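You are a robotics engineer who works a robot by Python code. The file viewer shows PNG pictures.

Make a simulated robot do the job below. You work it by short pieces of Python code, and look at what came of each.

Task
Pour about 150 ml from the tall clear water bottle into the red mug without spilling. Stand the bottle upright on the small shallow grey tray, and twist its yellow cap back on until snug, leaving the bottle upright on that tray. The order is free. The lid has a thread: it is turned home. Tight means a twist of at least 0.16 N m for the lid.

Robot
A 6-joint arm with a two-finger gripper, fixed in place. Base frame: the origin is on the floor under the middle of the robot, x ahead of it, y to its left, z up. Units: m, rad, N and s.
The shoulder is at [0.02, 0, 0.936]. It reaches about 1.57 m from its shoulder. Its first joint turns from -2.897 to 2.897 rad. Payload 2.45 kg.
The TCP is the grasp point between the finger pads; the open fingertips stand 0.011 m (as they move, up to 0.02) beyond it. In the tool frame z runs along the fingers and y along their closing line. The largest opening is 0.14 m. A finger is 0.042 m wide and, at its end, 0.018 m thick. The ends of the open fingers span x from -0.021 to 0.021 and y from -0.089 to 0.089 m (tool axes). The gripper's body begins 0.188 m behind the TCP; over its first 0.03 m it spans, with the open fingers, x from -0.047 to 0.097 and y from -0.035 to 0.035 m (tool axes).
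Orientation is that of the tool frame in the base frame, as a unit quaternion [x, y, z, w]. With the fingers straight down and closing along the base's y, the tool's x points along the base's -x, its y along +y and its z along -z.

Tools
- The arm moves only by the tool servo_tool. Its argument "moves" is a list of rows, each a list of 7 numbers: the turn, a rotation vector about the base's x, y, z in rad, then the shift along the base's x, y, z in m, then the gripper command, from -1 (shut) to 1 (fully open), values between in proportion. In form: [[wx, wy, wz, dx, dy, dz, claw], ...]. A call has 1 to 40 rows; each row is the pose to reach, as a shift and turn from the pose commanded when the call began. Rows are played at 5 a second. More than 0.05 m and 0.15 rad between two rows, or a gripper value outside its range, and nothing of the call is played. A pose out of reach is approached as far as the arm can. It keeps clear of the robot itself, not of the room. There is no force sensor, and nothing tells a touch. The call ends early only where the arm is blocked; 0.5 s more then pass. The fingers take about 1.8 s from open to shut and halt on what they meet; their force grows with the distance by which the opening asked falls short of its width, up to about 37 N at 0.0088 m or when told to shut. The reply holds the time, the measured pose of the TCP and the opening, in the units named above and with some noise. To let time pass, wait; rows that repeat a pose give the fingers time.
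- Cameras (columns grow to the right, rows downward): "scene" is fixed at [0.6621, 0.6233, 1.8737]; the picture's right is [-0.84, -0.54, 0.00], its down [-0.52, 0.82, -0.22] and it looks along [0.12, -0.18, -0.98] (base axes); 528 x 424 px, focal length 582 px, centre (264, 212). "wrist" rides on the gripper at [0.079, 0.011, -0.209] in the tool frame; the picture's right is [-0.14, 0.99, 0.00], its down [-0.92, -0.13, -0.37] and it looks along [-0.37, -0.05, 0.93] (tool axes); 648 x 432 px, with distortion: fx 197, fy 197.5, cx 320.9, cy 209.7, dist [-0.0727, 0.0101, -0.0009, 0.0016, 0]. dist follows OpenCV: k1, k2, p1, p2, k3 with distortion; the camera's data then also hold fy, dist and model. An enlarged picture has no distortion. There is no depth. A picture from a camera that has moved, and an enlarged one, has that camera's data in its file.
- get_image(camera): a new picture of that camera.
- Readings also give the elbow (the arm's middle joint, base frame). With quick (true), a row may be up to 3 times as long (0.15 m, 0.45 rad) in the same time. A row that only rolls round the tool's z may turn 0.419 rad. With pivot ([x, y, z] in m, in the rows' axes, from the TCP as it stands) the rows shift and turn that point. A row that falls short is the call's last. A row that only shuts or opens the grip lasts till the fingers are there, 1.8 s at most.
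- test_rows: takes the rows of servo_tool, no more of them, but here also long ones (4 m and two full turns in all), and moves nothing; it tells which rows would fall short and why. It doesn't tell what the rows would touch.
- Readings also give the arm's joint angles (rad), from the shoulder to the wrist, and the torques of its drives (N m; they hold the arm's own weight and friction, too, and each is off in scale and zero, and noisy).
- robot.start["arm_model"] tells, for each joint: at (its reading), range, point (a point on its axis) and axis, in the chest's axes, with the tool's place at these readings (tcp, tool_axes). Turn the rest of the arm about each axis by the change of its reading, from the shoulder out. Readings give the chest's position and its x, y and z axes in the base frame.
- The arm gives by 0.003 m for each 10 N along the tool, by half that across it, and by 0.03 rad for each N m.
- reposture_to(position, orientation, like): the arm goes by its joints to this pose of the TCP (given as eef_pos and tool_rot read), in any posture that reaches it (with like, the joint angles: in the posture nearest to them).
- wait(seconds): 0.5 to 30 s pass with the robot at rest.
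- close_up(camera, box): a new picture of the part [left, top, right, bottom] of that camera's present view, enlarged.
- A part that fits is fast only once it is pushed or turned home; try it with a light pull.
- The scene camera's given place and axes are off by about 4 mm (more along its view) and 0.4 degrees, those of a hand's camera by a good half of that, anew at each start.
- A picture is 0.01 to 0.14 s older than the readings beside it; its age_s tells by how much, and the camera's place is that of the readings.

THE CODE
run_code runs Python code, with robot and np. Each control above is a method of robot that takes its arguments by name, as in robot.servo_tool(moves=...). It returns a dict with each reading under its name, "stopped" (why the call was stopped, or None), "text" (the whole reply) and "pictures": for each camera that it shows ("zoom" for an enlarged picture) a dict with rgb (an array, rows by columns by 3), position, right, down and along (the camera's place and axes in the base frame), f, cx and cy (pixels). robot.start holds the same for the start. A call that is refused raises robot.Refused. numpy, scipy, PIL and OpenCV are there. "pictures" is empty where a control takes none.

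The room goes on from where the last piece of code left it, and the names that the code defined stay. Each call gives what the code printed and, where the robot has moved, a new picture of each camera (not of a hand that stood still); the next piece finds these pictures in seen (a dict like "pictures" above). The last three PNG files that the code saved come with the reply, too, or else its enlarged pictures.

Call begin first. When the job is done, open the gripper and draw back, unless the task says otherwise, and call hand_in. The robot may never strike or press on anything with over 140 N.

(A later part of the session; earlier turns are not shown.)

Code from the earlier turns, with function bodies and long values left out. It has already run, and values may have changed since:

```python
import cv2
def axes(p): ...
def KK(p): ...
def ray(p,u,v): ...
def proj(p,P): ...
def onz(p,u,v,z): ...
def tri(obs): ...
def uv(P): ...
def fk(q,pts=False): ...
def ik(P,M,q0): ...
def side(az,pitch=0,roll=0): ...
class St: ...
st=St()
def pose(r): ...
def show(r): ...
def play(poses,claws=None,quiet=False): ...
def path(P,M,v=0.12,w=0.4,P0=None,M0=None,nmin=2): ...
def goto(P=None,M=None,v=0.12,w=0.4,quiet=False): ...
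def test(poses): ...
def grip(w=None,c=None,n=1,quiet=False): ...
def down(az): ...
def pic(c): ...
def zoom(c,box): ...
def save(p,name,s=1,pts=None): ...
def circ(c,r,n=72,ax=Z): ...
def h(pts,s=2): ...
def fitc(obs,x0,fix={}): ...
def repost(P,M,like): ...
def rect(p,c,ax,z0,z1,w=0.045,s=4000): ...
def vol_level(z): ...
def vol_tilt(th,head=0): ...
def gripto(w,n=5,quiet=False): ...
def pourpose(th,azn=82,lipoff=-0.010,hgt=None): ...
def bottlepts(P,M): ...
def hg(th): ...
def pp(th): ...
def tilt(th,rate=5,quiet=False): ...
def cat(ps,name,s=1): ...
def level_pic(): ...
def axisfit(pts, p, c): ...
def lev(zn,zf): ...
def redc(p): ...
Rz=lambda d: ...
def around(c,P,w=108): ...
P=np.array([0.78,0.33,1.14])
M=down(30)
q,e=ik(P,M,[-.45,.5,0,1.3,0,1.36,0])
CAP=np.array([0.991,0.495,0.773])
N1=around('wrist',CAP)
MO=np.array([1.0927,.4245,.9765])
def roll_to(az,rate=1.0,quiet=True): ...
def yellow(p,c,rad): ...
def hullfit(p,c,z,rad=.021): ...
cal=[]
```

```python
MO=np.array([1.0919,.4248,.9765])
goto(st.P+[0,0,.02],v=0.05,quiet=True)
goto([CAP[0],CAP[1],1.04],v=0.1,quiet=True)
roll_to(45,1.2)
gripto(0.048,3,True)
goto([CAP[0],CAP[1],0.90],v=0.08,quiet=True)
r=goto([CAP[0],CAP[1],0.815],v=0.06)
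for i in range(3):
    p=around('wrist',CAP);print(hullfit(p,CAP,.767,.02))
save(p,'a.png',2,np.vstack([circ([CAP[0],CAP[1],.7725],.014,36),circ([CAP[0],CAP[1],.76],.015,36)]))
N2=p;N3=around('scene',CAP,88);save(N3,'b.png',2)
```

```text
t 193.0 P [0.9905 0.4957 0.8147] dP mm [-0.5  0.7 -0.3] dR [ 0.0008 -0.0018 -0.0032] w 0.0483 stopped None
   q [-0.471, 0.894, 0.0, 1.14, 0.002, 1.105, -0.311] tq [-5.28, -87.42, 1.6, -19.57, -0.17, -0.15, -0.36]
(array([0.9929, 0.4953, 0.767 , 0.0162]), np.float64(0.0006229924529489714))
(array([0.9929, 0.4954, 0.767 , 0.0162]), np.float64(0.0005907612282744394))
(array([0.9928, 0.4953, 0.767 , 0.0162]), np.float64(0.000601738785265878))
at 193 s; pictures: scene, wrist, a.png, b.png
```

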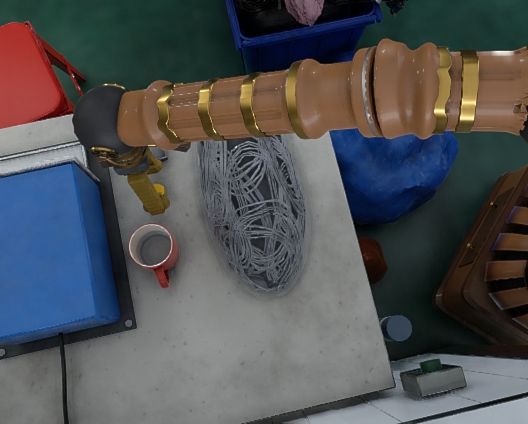

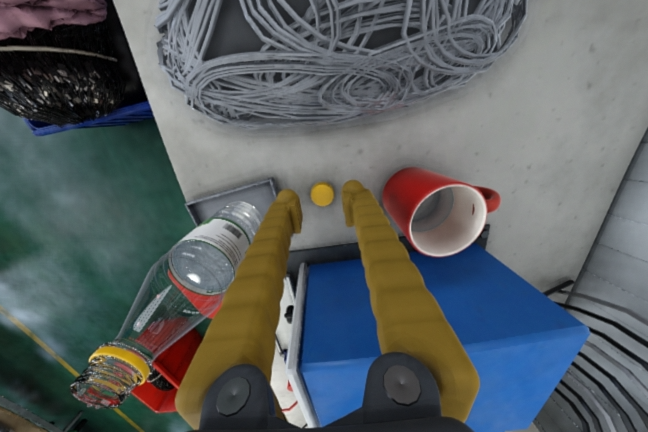

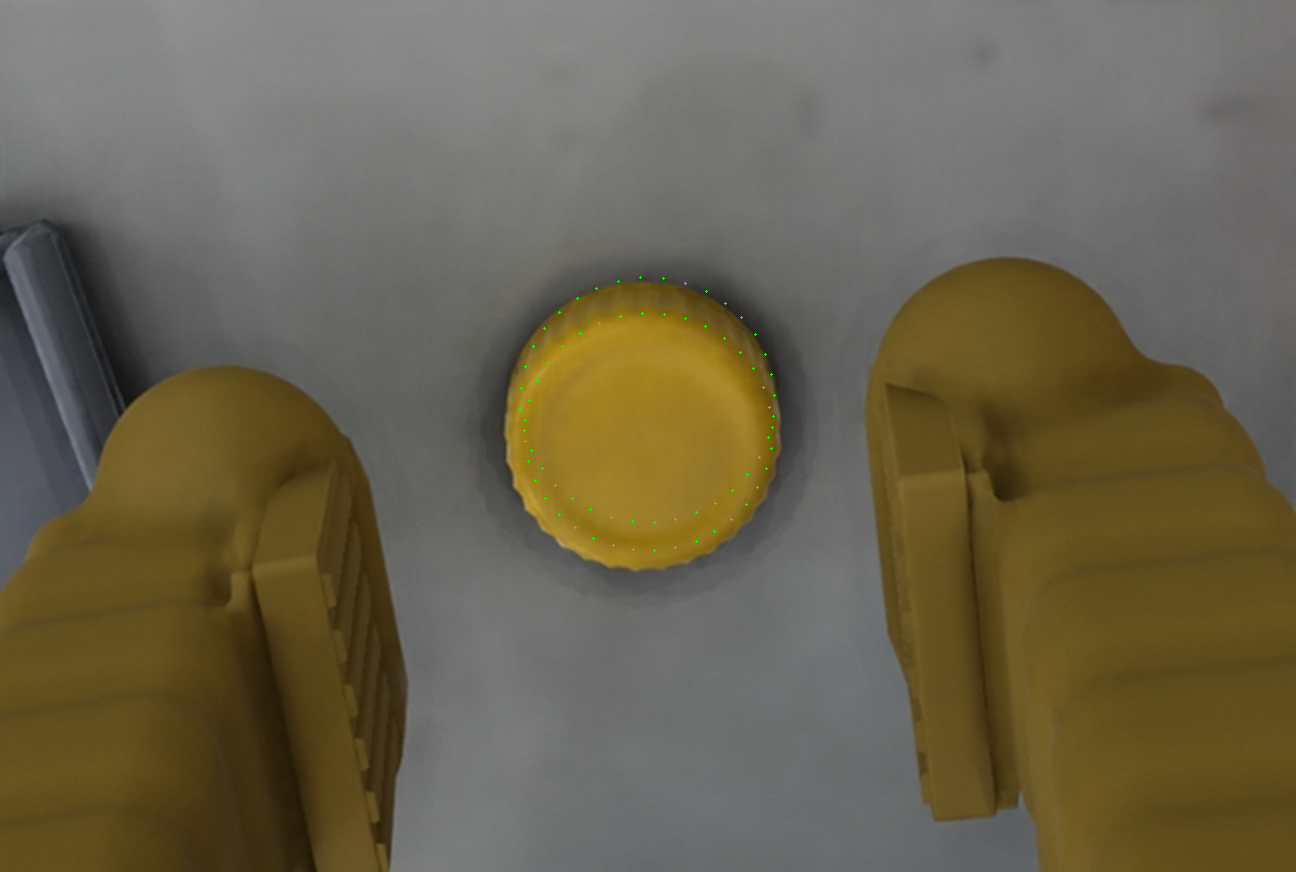

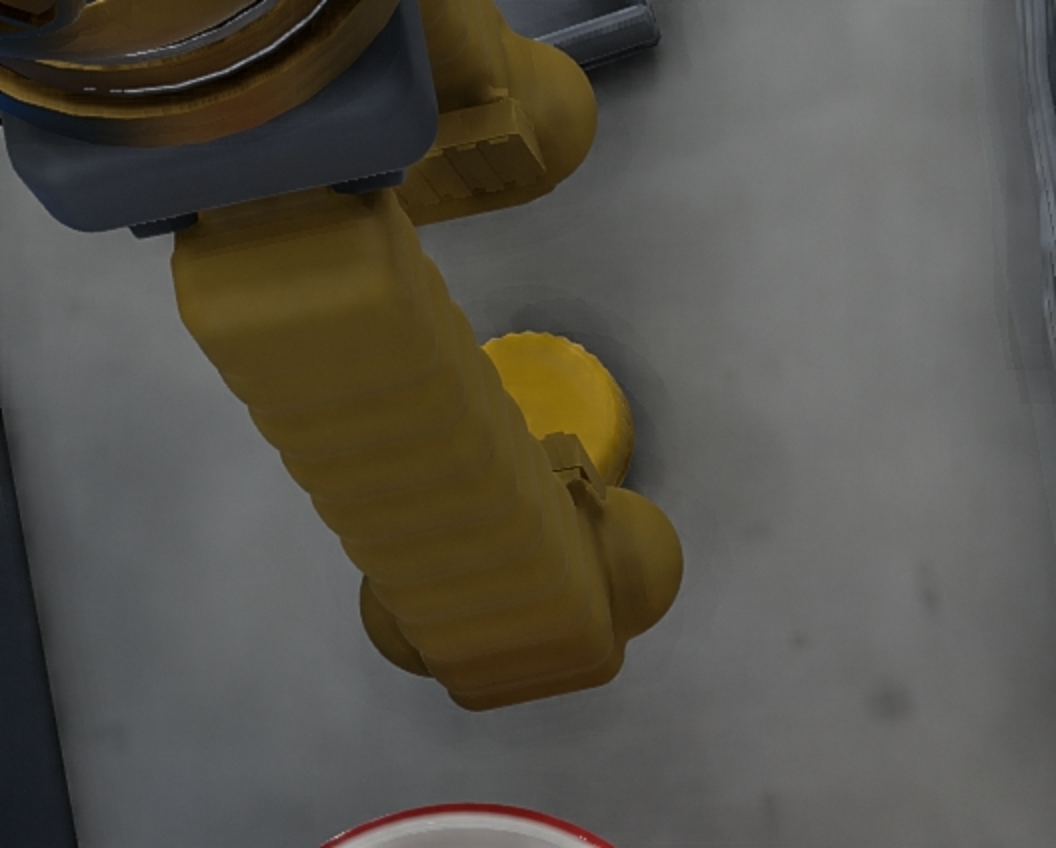

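```python
CAP=np.array([.9916,.4940,.7725])
gripto(0.041,2,True)
goto([CAP[0],CAP[1],0.788],v=0.03)
def probe(step,n,thr=3.0):
    base=[]
    for i in range(n):
        r=goto(st.P-[0,0,step],v=0.01,quiet=True);tq=np.array(r['joint torques'])
        print(round(st.P[2],4),r['eef_pos'],tq)
        if base and tq[1]-np.mean(base)>thr: return True
        base.append(tq[1])
    return False
print(probe(.001,13))
N4=zoom('wrist',[265,165,373,237]);save(N4,'a.png',2)
```

```text
t 195.5 P [0.9922 0.4926 0.7875] dP mm [ 0.6 -1.4 -0.5] dR [ 0.0008 -0.0018 -0.0032] w 0.0415 stopped None
   q [-0.469, 0.911, 0.0, 1.155, 0.002, 1.073, -0.312] tq [-5.24, -89.48, 0.99, -18.57, -0.31, -0.36, -0.36]
0.787 [0.9923, 0.4927, 0.787] [ -4.6  -89.78   1.24 -19.9   -0.16  -0.22  -0.42]
0.786 [0.9919, 0.4948, 0.786] [ -5.48 -89.58   1.29 -19.22  -0.07  -0.3   -0.3 ]
0.785 [0.9915, 0.4932, 0.7844] [ -5.62 -88.3    1.18 -19.46  -0.09  -0.28  -0.43]
0.784 [0.9913, 0.4938, 0.7826] [ -4.88 -89.27   0.84 -19.14  -0.13  -0.45  -0.36]
0.783 [0.9913, 0.4938, 0.7822] [ -4.72 -88.65   0.76 -19.48  -0.15  -0.31  -0.33]
0.782 [0.991, 0.4936, 0.7819] [ -5.01 -89.06   1.34 -19.13  -0.08  -0.3   -0.5 ]
0.781 [0.9921, 0.4937, 0.781] [ -5.22 -90.01   1.   -19.43  -0.17  -0.25  -0.38]
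0.78 [0.9916, 0.4944, 0.7804] [ -4.95 -87.76   0.94 -19.17  -0.18  -0.27  -0.39]
0.779 [0.9918, 0.4945, 0.7803] [ -5.6  -84.38   0.62 -17.92  -0.07  -0.74  -0.45]
True
at 202 s; pictures: scene, wrist, a.png
```

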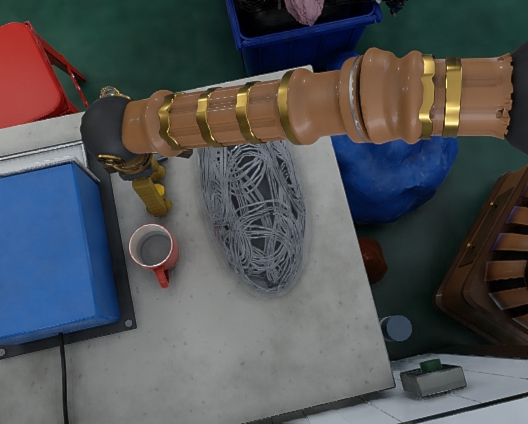

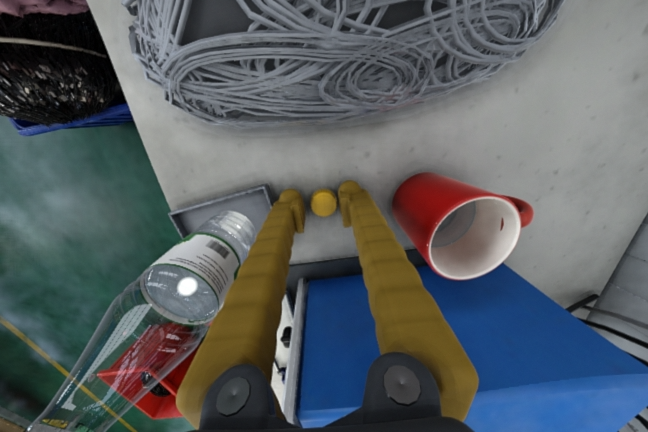

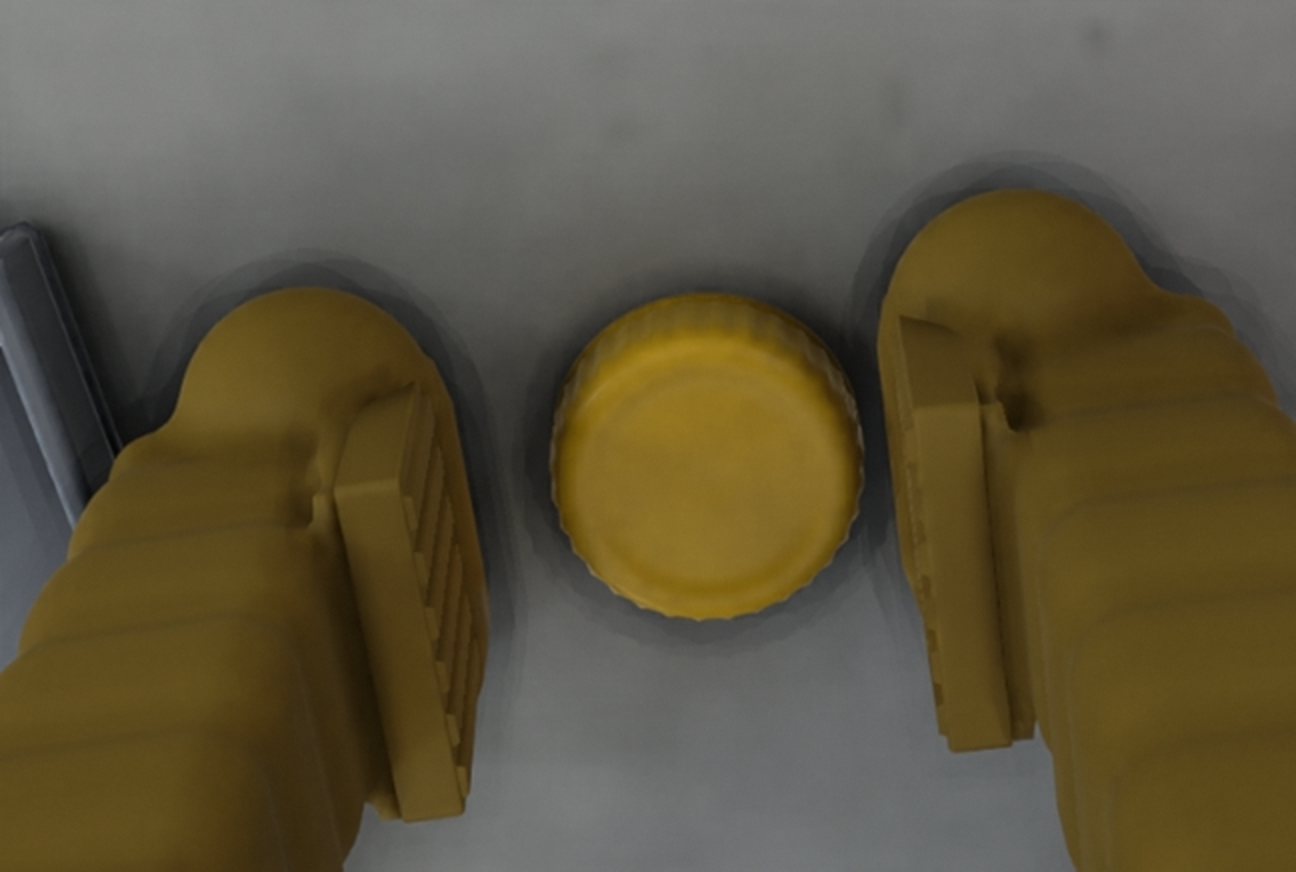

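```python
r=goto([.9913,.4957,.7818],v=0.01)
gripto(0.033,3,True)
r=gripto(0.018,5)
N5=zoom('wrist',[265,165,373,237]);save(N5,'a.png',2)
r=goto(st.P+[0,0,.05],v=0.04)
N6=zoom('wrist',[265,165,373,237]);save(N6,'b.png',2)
```

```text
t 202.4 P [0.9905 0.4952 0.7813] dP mm [-0.8 -0.5 -0.5] dR [ 0.0008 -0.0018 -0.0032] w 0.0415 stopped None
   q [-0.471, 0.916, 0.0, 1.157, 0.0, 1.066, -0.311] tq [-4.65, -89.75, 0.64, -18.61, -0.28, -0.36, -0.36]
t 206.7 P [0.9921 0.4966 0.7817] dP mm [ 0.8  0.9 -0.1] dR [-0.0018 -0.0008 -0.0032] w 0.0316 stopped None
   q [-0.471, 0.916, 0.0, 1.154, 0.0, 1.07, -0.309] tq [-5.0, -87.69, 1.39, -18.79, -0.05, -0.29, -0.43]
t 208.5 P [0.991  0.4962 0.831 ] dP mm [-0.3  0.5 -0.8] dR [-0.0018 -0.0008 -0.0032] w 0.0316 stopped None
   q [-0.471, 0.887, 0.0, 1.126, 0.0, 1.131, -0.309] tq [-4.74, -87.8, 0.52, -19.48, -0.19, -0.14, -0.39]
at 208 s; pictures: scene, wrist, a.png, b.png
```

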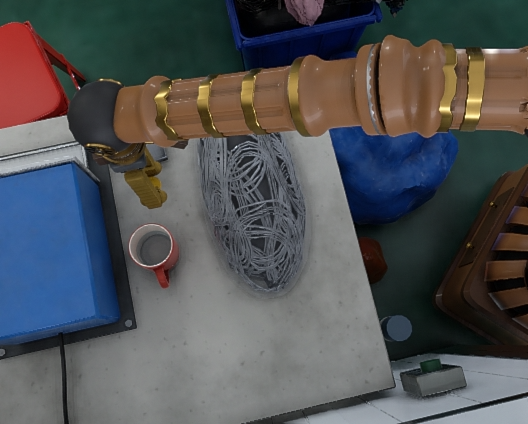

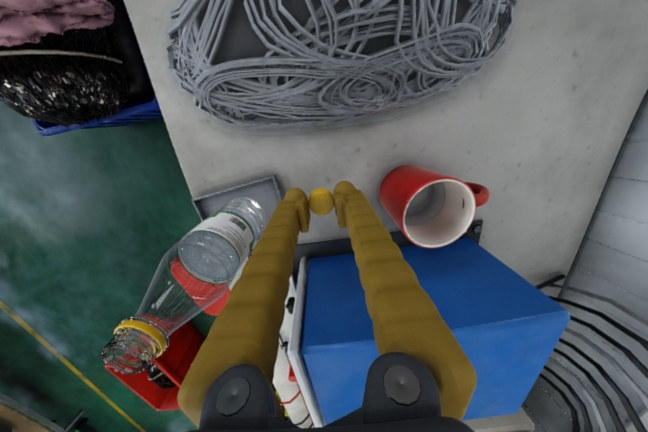

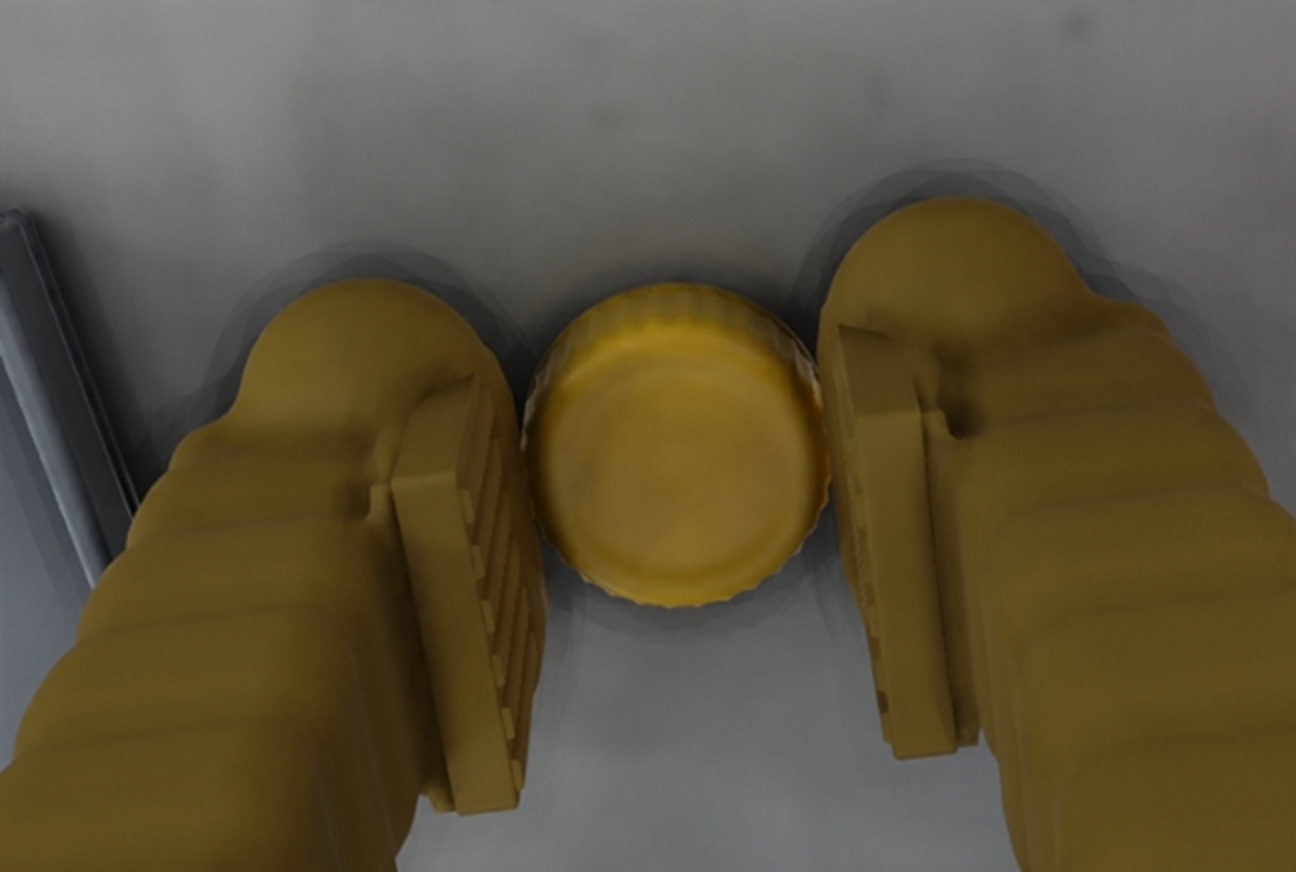

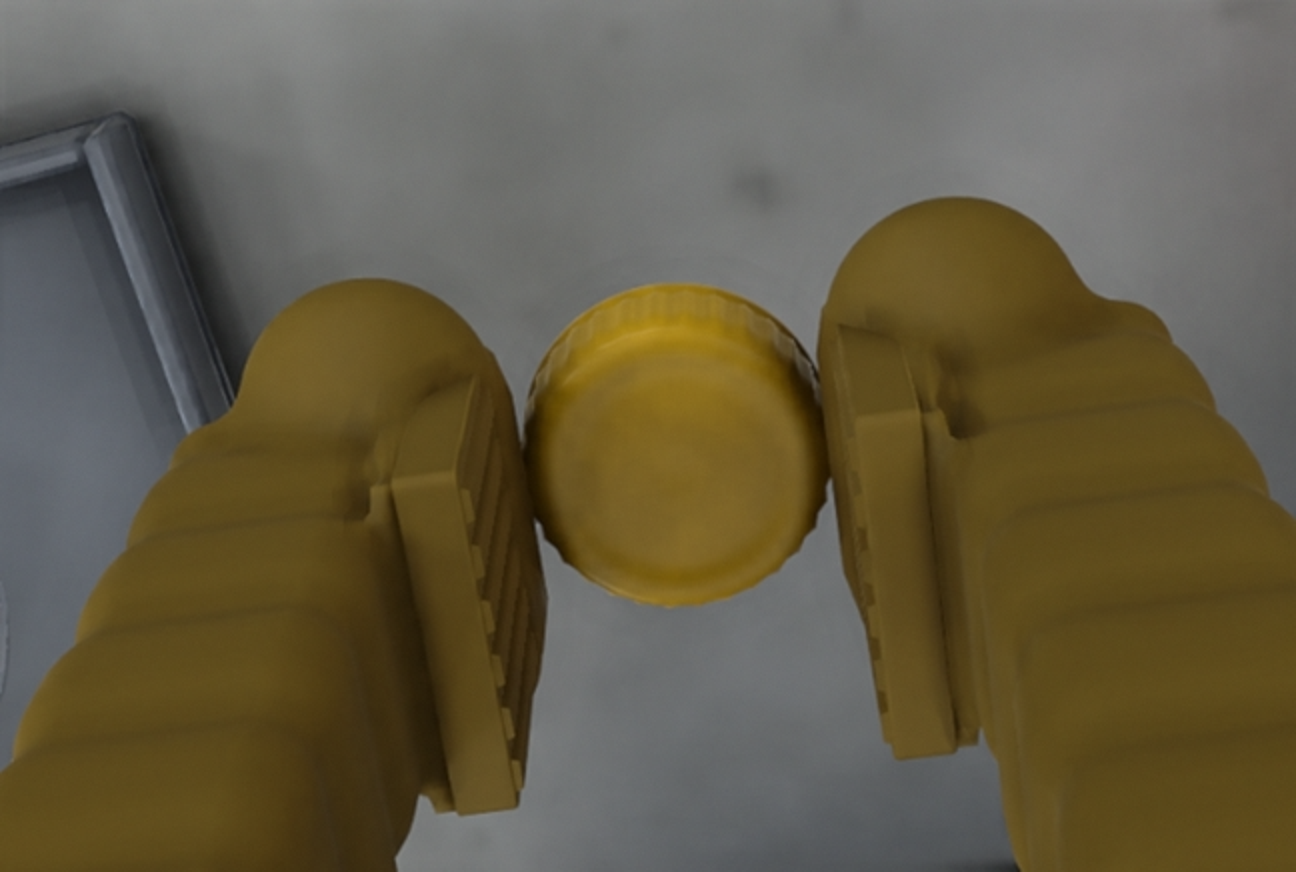

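```python
camT=np.array([.079,.011,-.209])
def tool_pic(p,P,M):
    q=dict(p);q['position']=M.T@(p['position']-P)
    for k in('right','down','along'): q[k]=M.T@p[k]
    return q
Pn,Mn=pose(st.last);T6=tool_pic(N6,Pn,Mn);print(T6['position'],T6['right'],T6['down'],T6['along'])
near=h([(675,284),(610,297),(560,335),(740,296),(790,335)]);far=h([(680,606),(610,594),(560,558),(750,588),(800,548)])
print(fitc([(T6,near)],[0,0,.0217,.0155],{2:.0217,3:.0156}),fitc([(T6,far)],[0,0,.011,.0155],{2:.011,3:.0154}))
print(fitc([(T6,near)],[0,0,.0217,.0155],{2:.0217}),fitc([(T6,far)],[0,0,.011,.0155],{2:.011}))
for az,p,x,(P_,M_) in cal: print(az,M_.T@(np.array([x[0],x[1],0])-[MO[0],MO[1],0]))
goto([st.P[0],st.P[1],1.04],v=0.1,quiet=True)
goto([MO[0],MO[1],1.04],v=0.08,quiet=True)
roll_to(184,1.0)
r=goto([MO[0],MO[1],1.012],v=0.03)
O1=zoom('wrist',[265,165,373,237]);save(O1,'a.png',2)
O2=around('scene',MO,88);save(O2,'b.png',2)
```

```text
[ 0.0794  0.0086 -0.2082] [-0.1391  0.9903 -0.0016] [-0.9202 -0.1298 -0.3693] [-0.366  -0.0499  0.9292]
(array([ 0.0011, -0.0018,  0.0217,  0.0156]), np.float64(7.902194756758112e-05)) (array([ 0.0011, -0.0018,  0.011 ,  0.0154]), np.float64(5.7614113735579244e-05))
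(array([ 0.0014, -0.0018,  0.0217,  0.0154]), np.float64(6.846919332425676e-05)) (array([ 0.0012, -0.0018,  0.011 ,  0.0155]), np.float64(5.544868781100757e-05))
135 [-0.0011  0.0001  0.    ]
45 [-0.0026  0.0011 -0.    ]
-45 [-0.0023  0.0002  0.    ]
-135 [-0.0026  0.      0.    ]
t 217.7 P [1.0915 0.4247 1.0136] dP mm [-0.4 -0.1  1.6] dR [-0.0021  0.0019  0.0022] w 0.0316 stopped None
   q [-0.377, 0.965, 0.0, 0.627, -0.002, 1.552, -2.836] tq [-5.25, -93.07, 1.81, -20.74, -0.14, -0.23, -0.34]
at 218 s; pictures: scene, wrist, a.png, b.png
```

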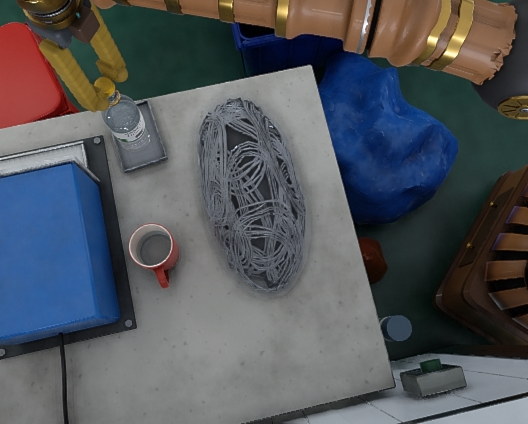

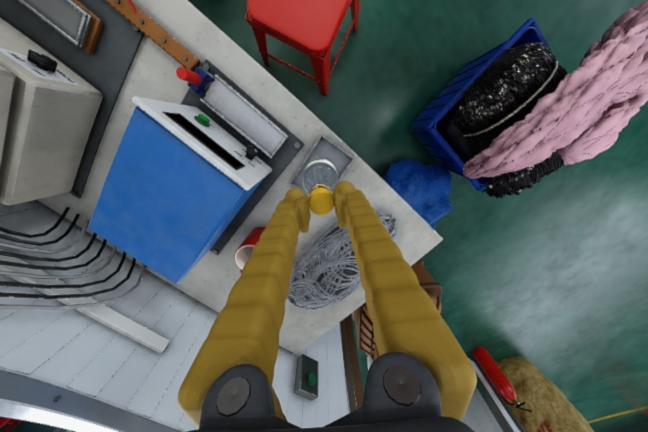

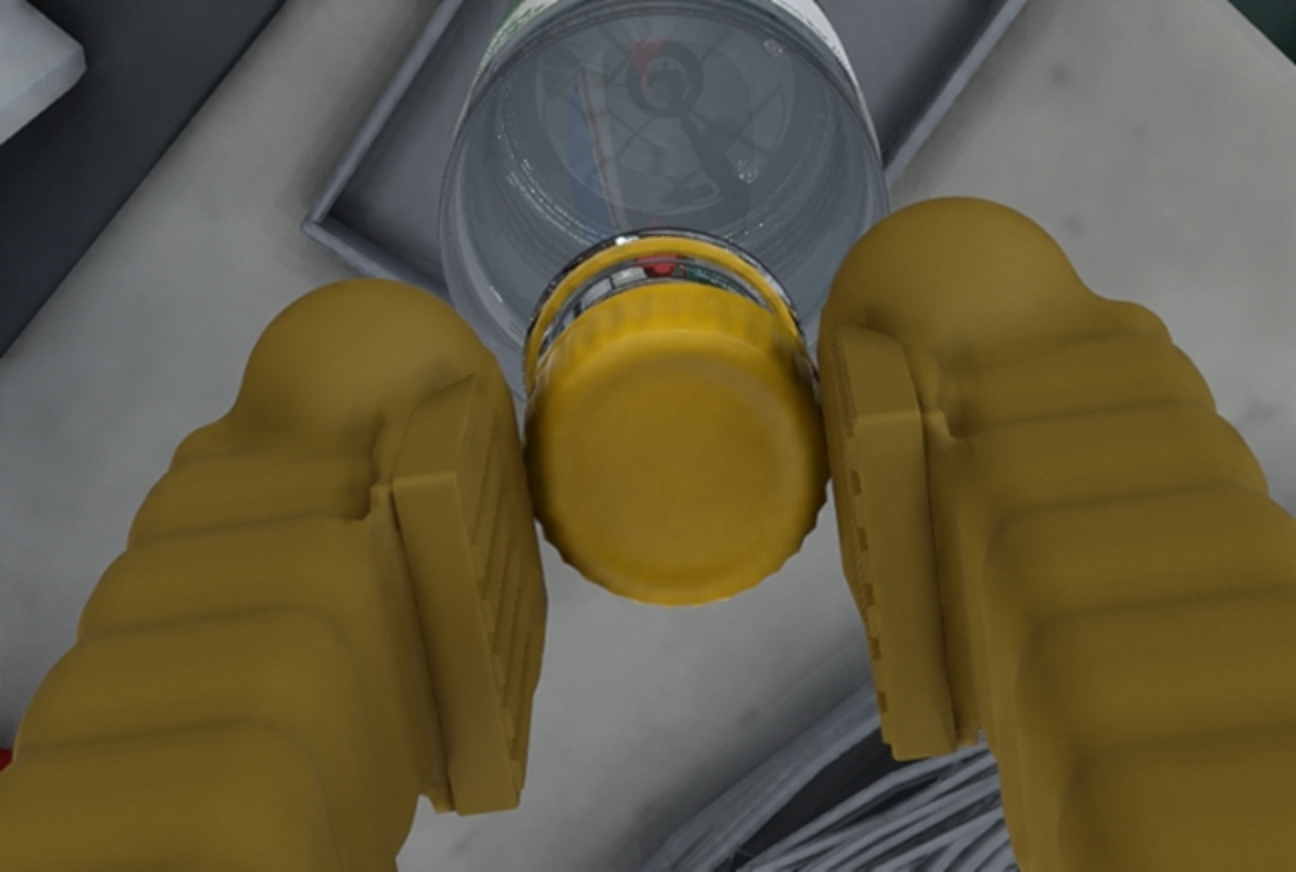

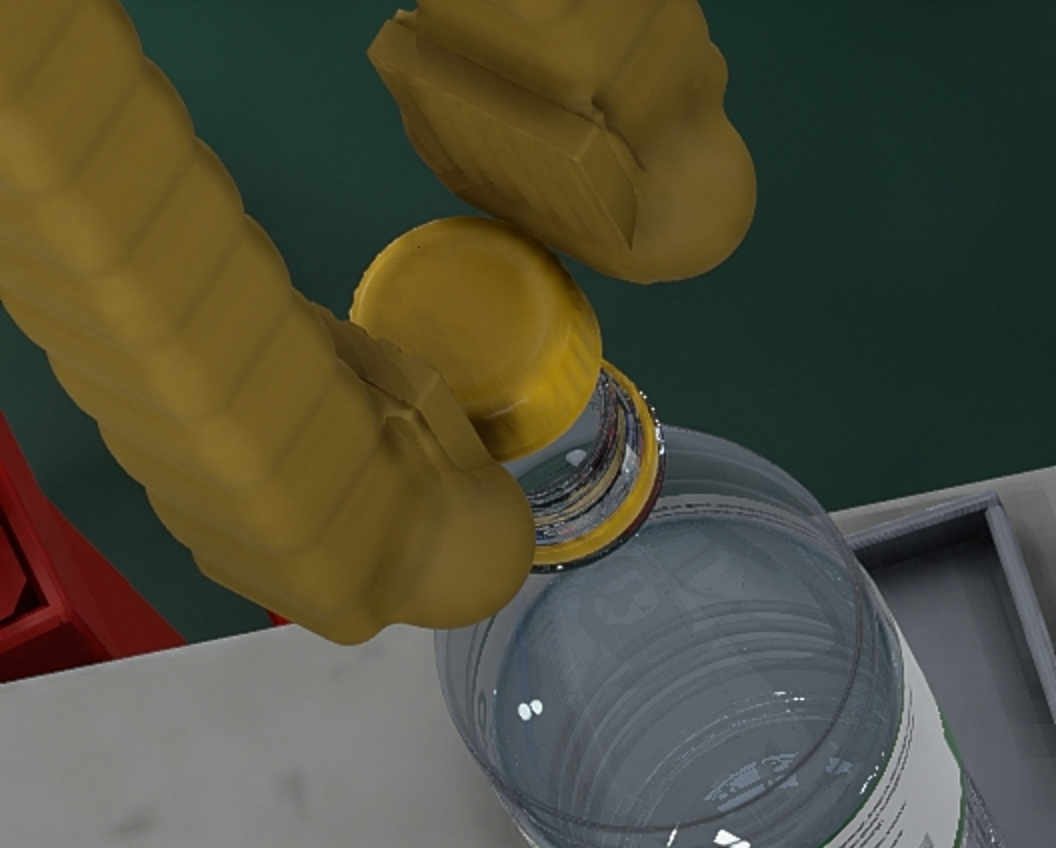

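```python
Wn=robot.start['pictures']['wrist'];P0_,M0_=pose(robot.start)
def nominal(p):
    q=dict(p);q['position']=np.array([.079,.011,-.209]);q['right']=np.array([-.1391,.9903,0]);q['down']=np.array([-.9207,-.1293,-.3683]);q['along']=np.cross(q['right'],q['down']);return q
T1=nominal(O1)
print('cap',fitc([(T1,near)],[0,0,.0217,.0155],{2:.0217,3:.0155}),fitc([(T1,far)],[0,0,.011,.0155],{2:.011,3:.0155}))
ring=h([(660,236),(610,246),(565,277),(535,325),(715,245),(760,274),(790,312)])
zt=1.013-.9611
print('ring',fitc([(T1,ring)],[0,0,zt,.0157],{2:zt,3:.0157}),fitc([(T1,ring)],[0,0,zt,.0157],{2:zt}))
capS=h([(601,360),(590,402),(560,437),(520,457)]);capT=h([(460,216),(410,229),(372,263),(351,312)])
ringS=h([(610,364),(640,396),(657,445),(650,495),(620,535),(580,560),(545,566)])
print('S cap',fitc([(O2,capS)],[1.09,.42,.9913,.0155],{2:.9913,3:.0155}),fitc([(O2,capT)],[1.09,.42,1.002,.0155],{2:1.002,3:.0155}))
print('S ring',fitc([(O2,ringS)],[1.09,.42,.9611,.0157],{2:.9611,3:.0157}))
def avg(n=6):
    rs=[robot.wait(seconds=.5) for i in range(n)]
    return np.mean([r['eef_pos'] for r in rs],0),np.mean([r['joint torques'] for r in rs],0),np.std([r['joint torques'] for r in rs],0)
b0=avg(10);print(b0)
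```

```text
cap (array([0.0009, 0.0003, 0.0217, 0.0155]), np.float64(7.026820321346573e-05)) (array([0.0009, 0.0003, 0.011 , 0.0155]), np.float64(5.6708668689112396e-05))
ring (array([-0.0017, -0.0013,  0.0519,  0.0157]), np.float64(9.82599430818138e-05)) (array([-0.0021, -0.0013,  0.0519,  0.016 ]), np.float64(5.9101719056304186e-05))
S cap (array([1.095 , 0.4232, 0.9913, 0.0155]), np.float64(0.0001171449784351253)) (array([1.0954, 0.4231, 1.002 , 0.0155]), np.float64(0.0001238416950342764))
S ring (array([1.0939, 0.4243, 0.9611, 0.0157]), np.float64(0.0003019276841778843))
(array([1.0916, 0.4248, 1.0134]), array([ -5.146, -92.712,   0.968, -20.737,  -0.162,  -0.309,  -0.375]), array([0.3574, 0.3486, 0.2972, 0.328 , 0.036 , 0.0386, 0.0372]))
at 223 s; pictures: scene, wrist
```

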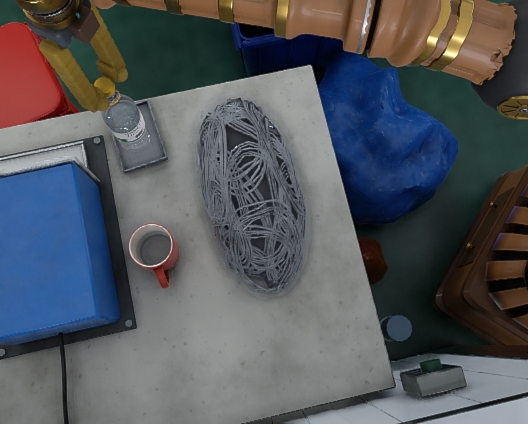

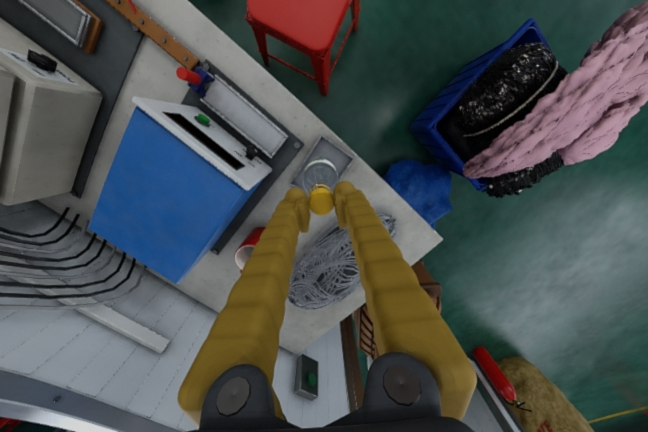

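```python
roll_to(4,1.0);b1=avg(8);print(b1)
O3=zoom('wrist',[265,165,373,237]);save(O3,'a.png',2)
O4=around('scene',MO,88);save(O4,'b.png',2)
```

```text
(array([1.0922, 0.426 , 1.0109]), array([ -5.0787, -92.5475,   1.195 , -20.8162,  -0.14  ,  -0.2875,  -0.3975]), array([0.204 , 0.2711, 0.2744, 0.1163, 0.035 , 0.0444, 0.0578]))
at 230 s; pictures: scene, wrist, a.png, b.png
```

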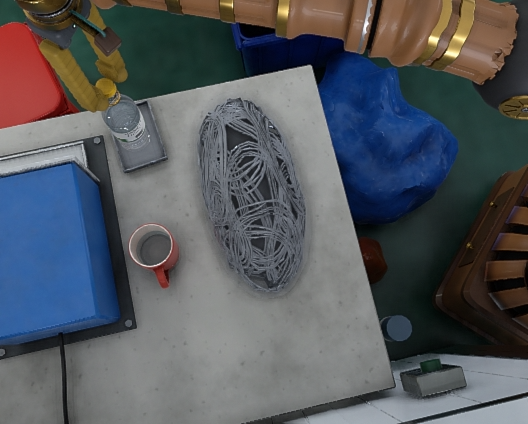

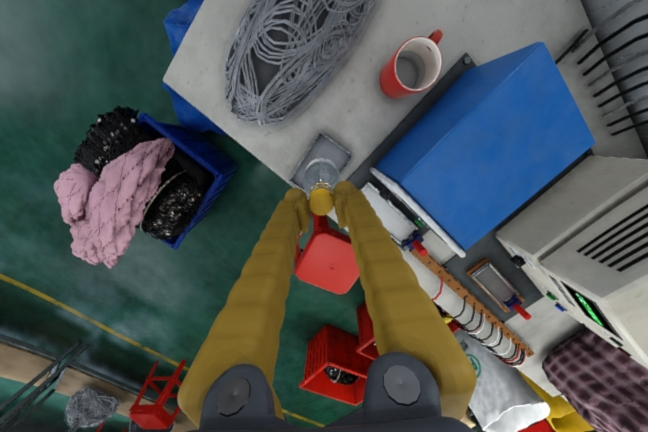

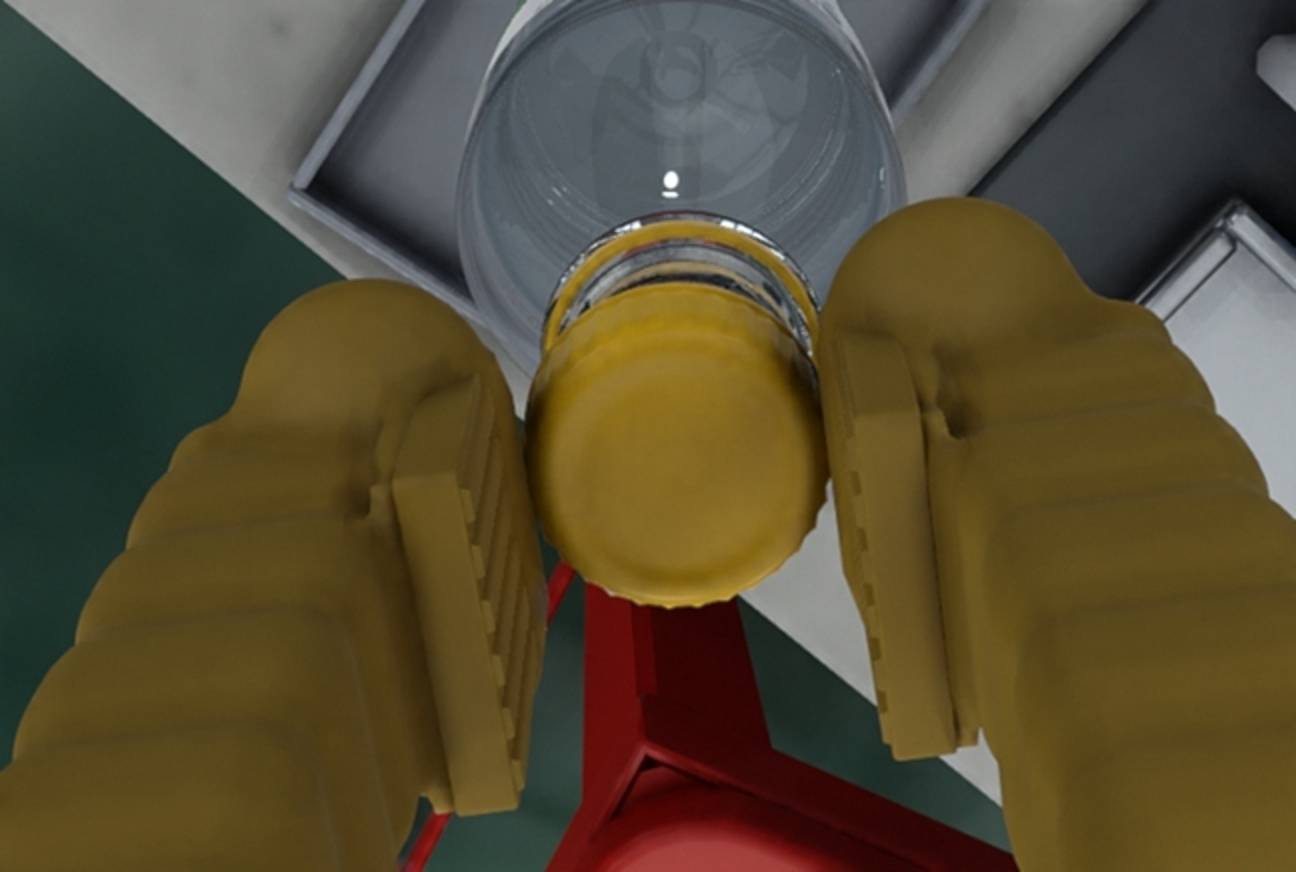

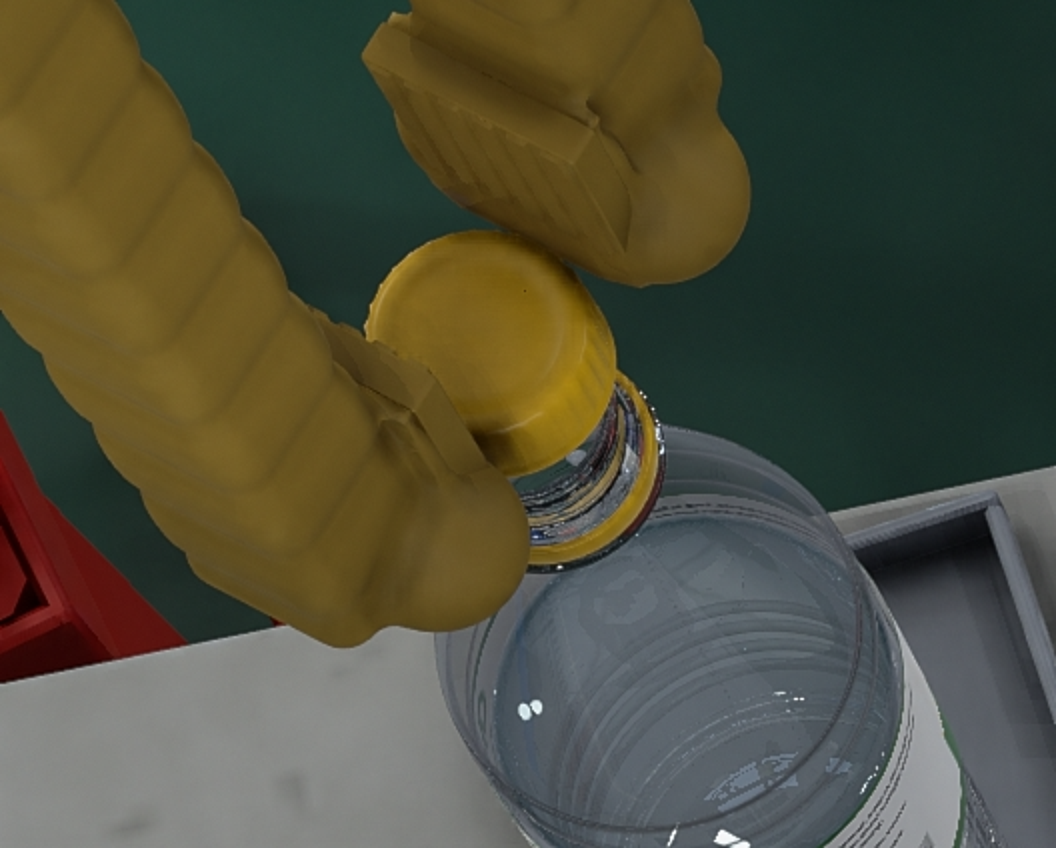

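```python
T3=nominal(O3);ring3=h([(680,220),(630,230),(585,262),(553,312),(735,229),(780,258),(812,300)])
for zr in (.9611,.963):
    est=[]
    for T,rg,b,az in ((T1,ring,b0,184),(T3,ring3,b1,4)):
        zt=b[0][2]-zr;x=fitc([(T,rg)],[0,0,zt,.0157],{2:zt,3:.0158})[0]
        est.append(b[0]+down(az)@np.array([x[0],x[1],0]));print(zr,az,x,est[-1])
    print('mean',np.mean(est,0))
c_t=np.array([.0017,0,0])
MO=np.array([1.0913,.4257,.9768])
def cappose(az,z):
    M=down(az);return np.array([MO[0],MO[1],z])-M@c_t,M
def twist(az,z=None,rate=0.6,quiet=True):
    z0=st.P[2];z=z0 if z is None else z
    n=max(2,int(np.ceil(abs(np.radians(az-st.az))/rate*5)))
    r=play([cappose(a,zz) for a,zz in zip(np.linspace(st.az,az,n+1)[1:],np.linspace(z0,z,n+1)[1:])],quiet=quiet);st.az=az;return r
roll_to(184,1.0)
r=goto(*cappose(184,1.003),v=0.015)
O5=zoom('wrist',[265,165,373,237]);save(O5,'a.png',2)
O6=around('scene',MO,88);save(O6,'b.png',2)
```

```text
0.9611 184 [-0.0019 -0.0013  0.0523  0.0158] [1.0896 0.426  1.0134]
0.9611 4 [0.0001 0.0013 0.0498 0.0158] [1.092  0.4273 1.0109]
mean [1.0908 0.4266 1.0122]
0.963 184 [-0.0015 -0.0012  0.0504  0.0158] [1.09   0.4259 1.0134]
0.963 4 [0.0006 0.0013 0.0479 0.0158] [1.0915 0.4273 1.0109]
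mean [1.0908 0.4266 1.0122]
t 235.3 P [1.0898 0.4252 1.0032] dP mm [ 0.2 -0.4  0.2] dR [-0.0021  0.0039  0.0002] w 0.0316 stopped None
   q [-0.379, 0.96, 0.0, 0.654, -0.002, 1.531, -2.833] tq [-4.8, -93.24, 1.79, -21.8, -0.14, -0.18, -0.41]
at 235 s; pictures: scene, wrist, a.png, b.png
```

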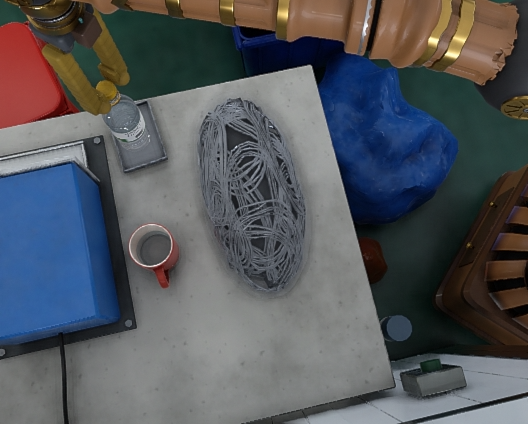

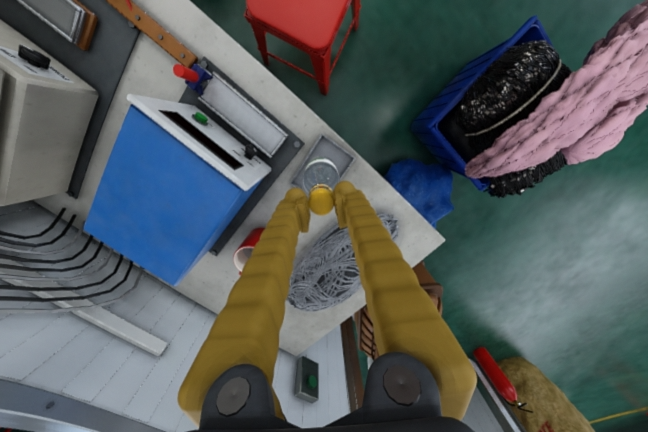

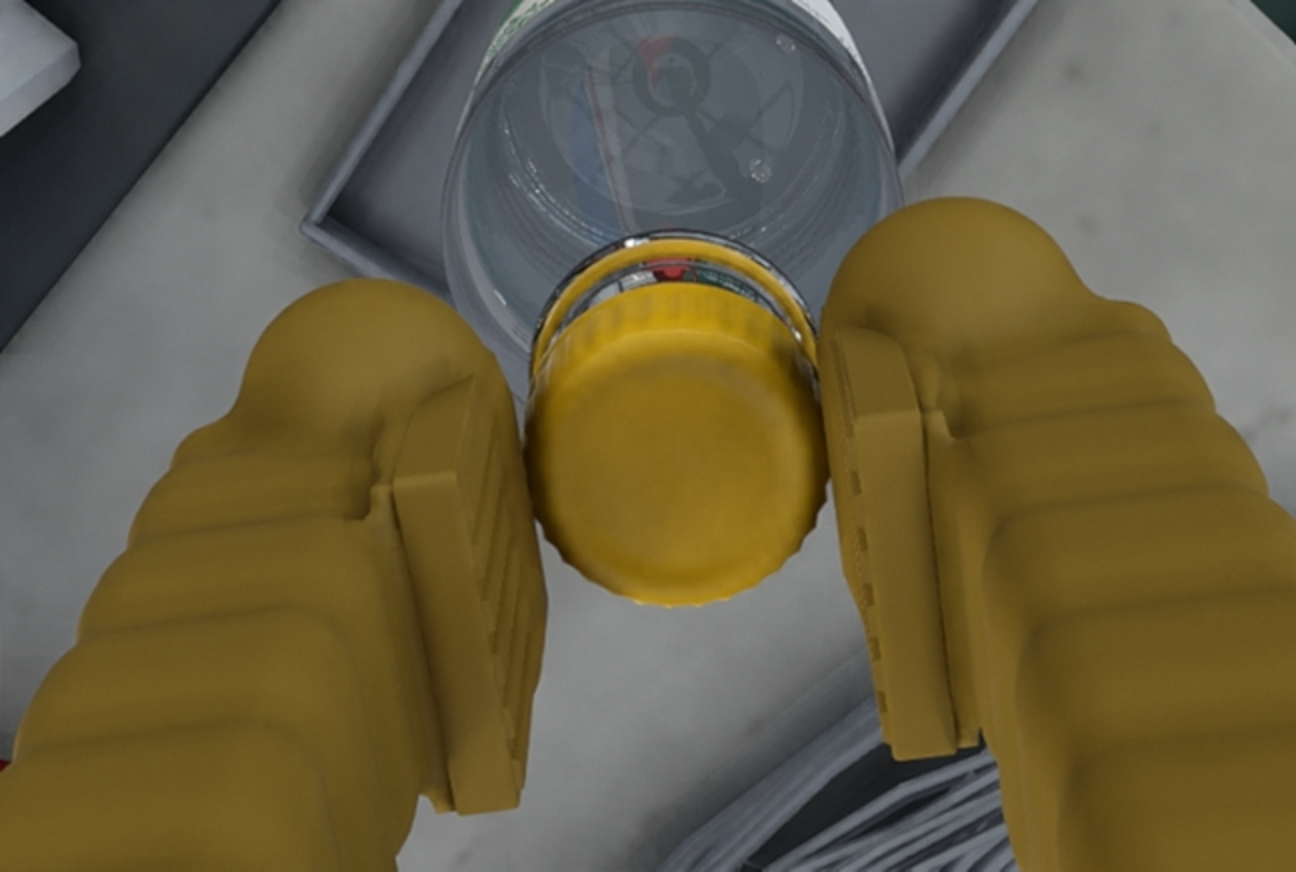

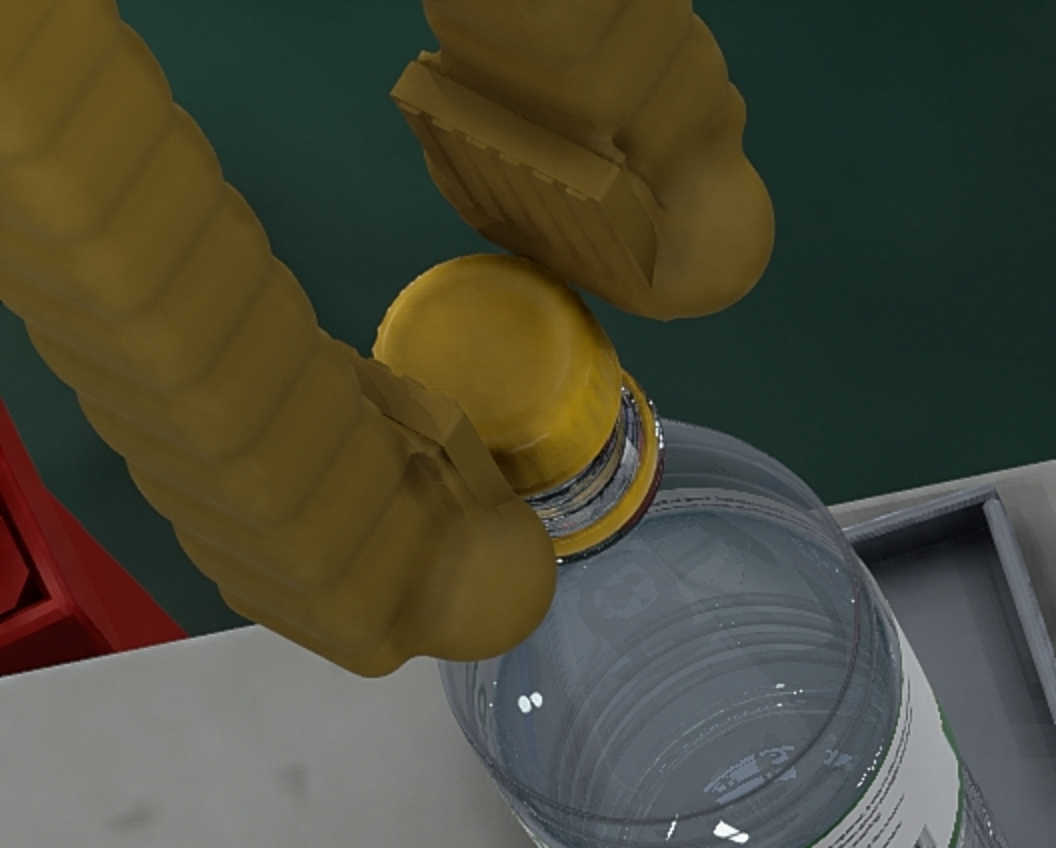

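```python
T5=nominal(O5);ring5=h([(672,238),(620,248),(573,280),(543,328),(730,247),(775,277),(805,318)])
zt=1.003-.9611;print(fitc([(T5,ring5)],[0,0,zt,.0157],{2:zt,3:.0158}))
print('S cap',fitc([(O6,h([(621,392),(610,440),(578,476),(535,494)]))],[1.09,.42,.9813,.0155],{2:.9813,3:.0155}))
MO=np.array([1.0911,.4263,.9768])
goto(*cappose(184,1.001),v=0.01)
print(probe(.001,16,thr=3.0))
O7=zoom('wrist',[265,165,373,237]);save(O7,'a.png',2)
O8=around('scene',MO,88);save(O8,'b.png',2)
```

```text
(array([0.0003, 0.0003, 0.0419, 0.0158]), np.float64(4.82954108523582e-05))
S cap (array([1.0937, 0.4244, 0.9813, 0.0155]), np.float64(0.0001942693076866314))
t 236.2 P [1.0893 0.4262 1.0003] dP mm [-0.1  0.  -0.7] dR [-0.0021  0.0019  0.0002] w 0.0316 stopped None
   q [-0.379, 0.956, 0.0, 0.663, 0.0, 1.525, -2.833] tq [-6.01, -91.43, 1.49, -20.56, -0.23, -0.24, -0.38]
1.0 [1.0885, 0.4264, 0.9998] [ -4.78 -92.37   1.   -21.21  -0.18  -0.23  -0.38]
0.999 [1.0899, 0.4265, 0.9985] [ -4.85 -92.56   1.06 -20.9   -0.11  -0.32  -0.48]
0.998 [1.0892, 0.427, 0.9967] [ -5.08 -92.74   1.68 -21.35  -0.16  -0.24  -0.44]
0.997 [1.0898, 0.4261, 0.9968] [ -4.7  -92.69   0.96 -20.8   -0.21  -0.15  -0.34]
0.996 [1.0899, 0.4261, 0.9949] [ -5.03 -92.89   1.97 -20.59  -0.22  -0.25  -0.42]
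0.995 [1.0905, 0.4251, 0.9942] [ -5.18 -93.59   1.57 -21.11  -0.06  -0.23  -0.29]
0.994 [1.0884, 0.4263, 0.993] [ -5.47 -92.16   1.16 -20.66  -0.02  -0.19  -0.38]
0.993 [1.0893, 0.4259, 0.9931] [ -5.91 -91.79   0.81 -20.96  -0.09  -0.32  -0.35]
0.992 [1.0895, 0.4259, 0.9931] [ -5.52 -88.01   1.58 -18.74   0.04  -0.62  -0.4 ]
True
at 243 s; pictures: scene, wrist, a.png, b.png
```

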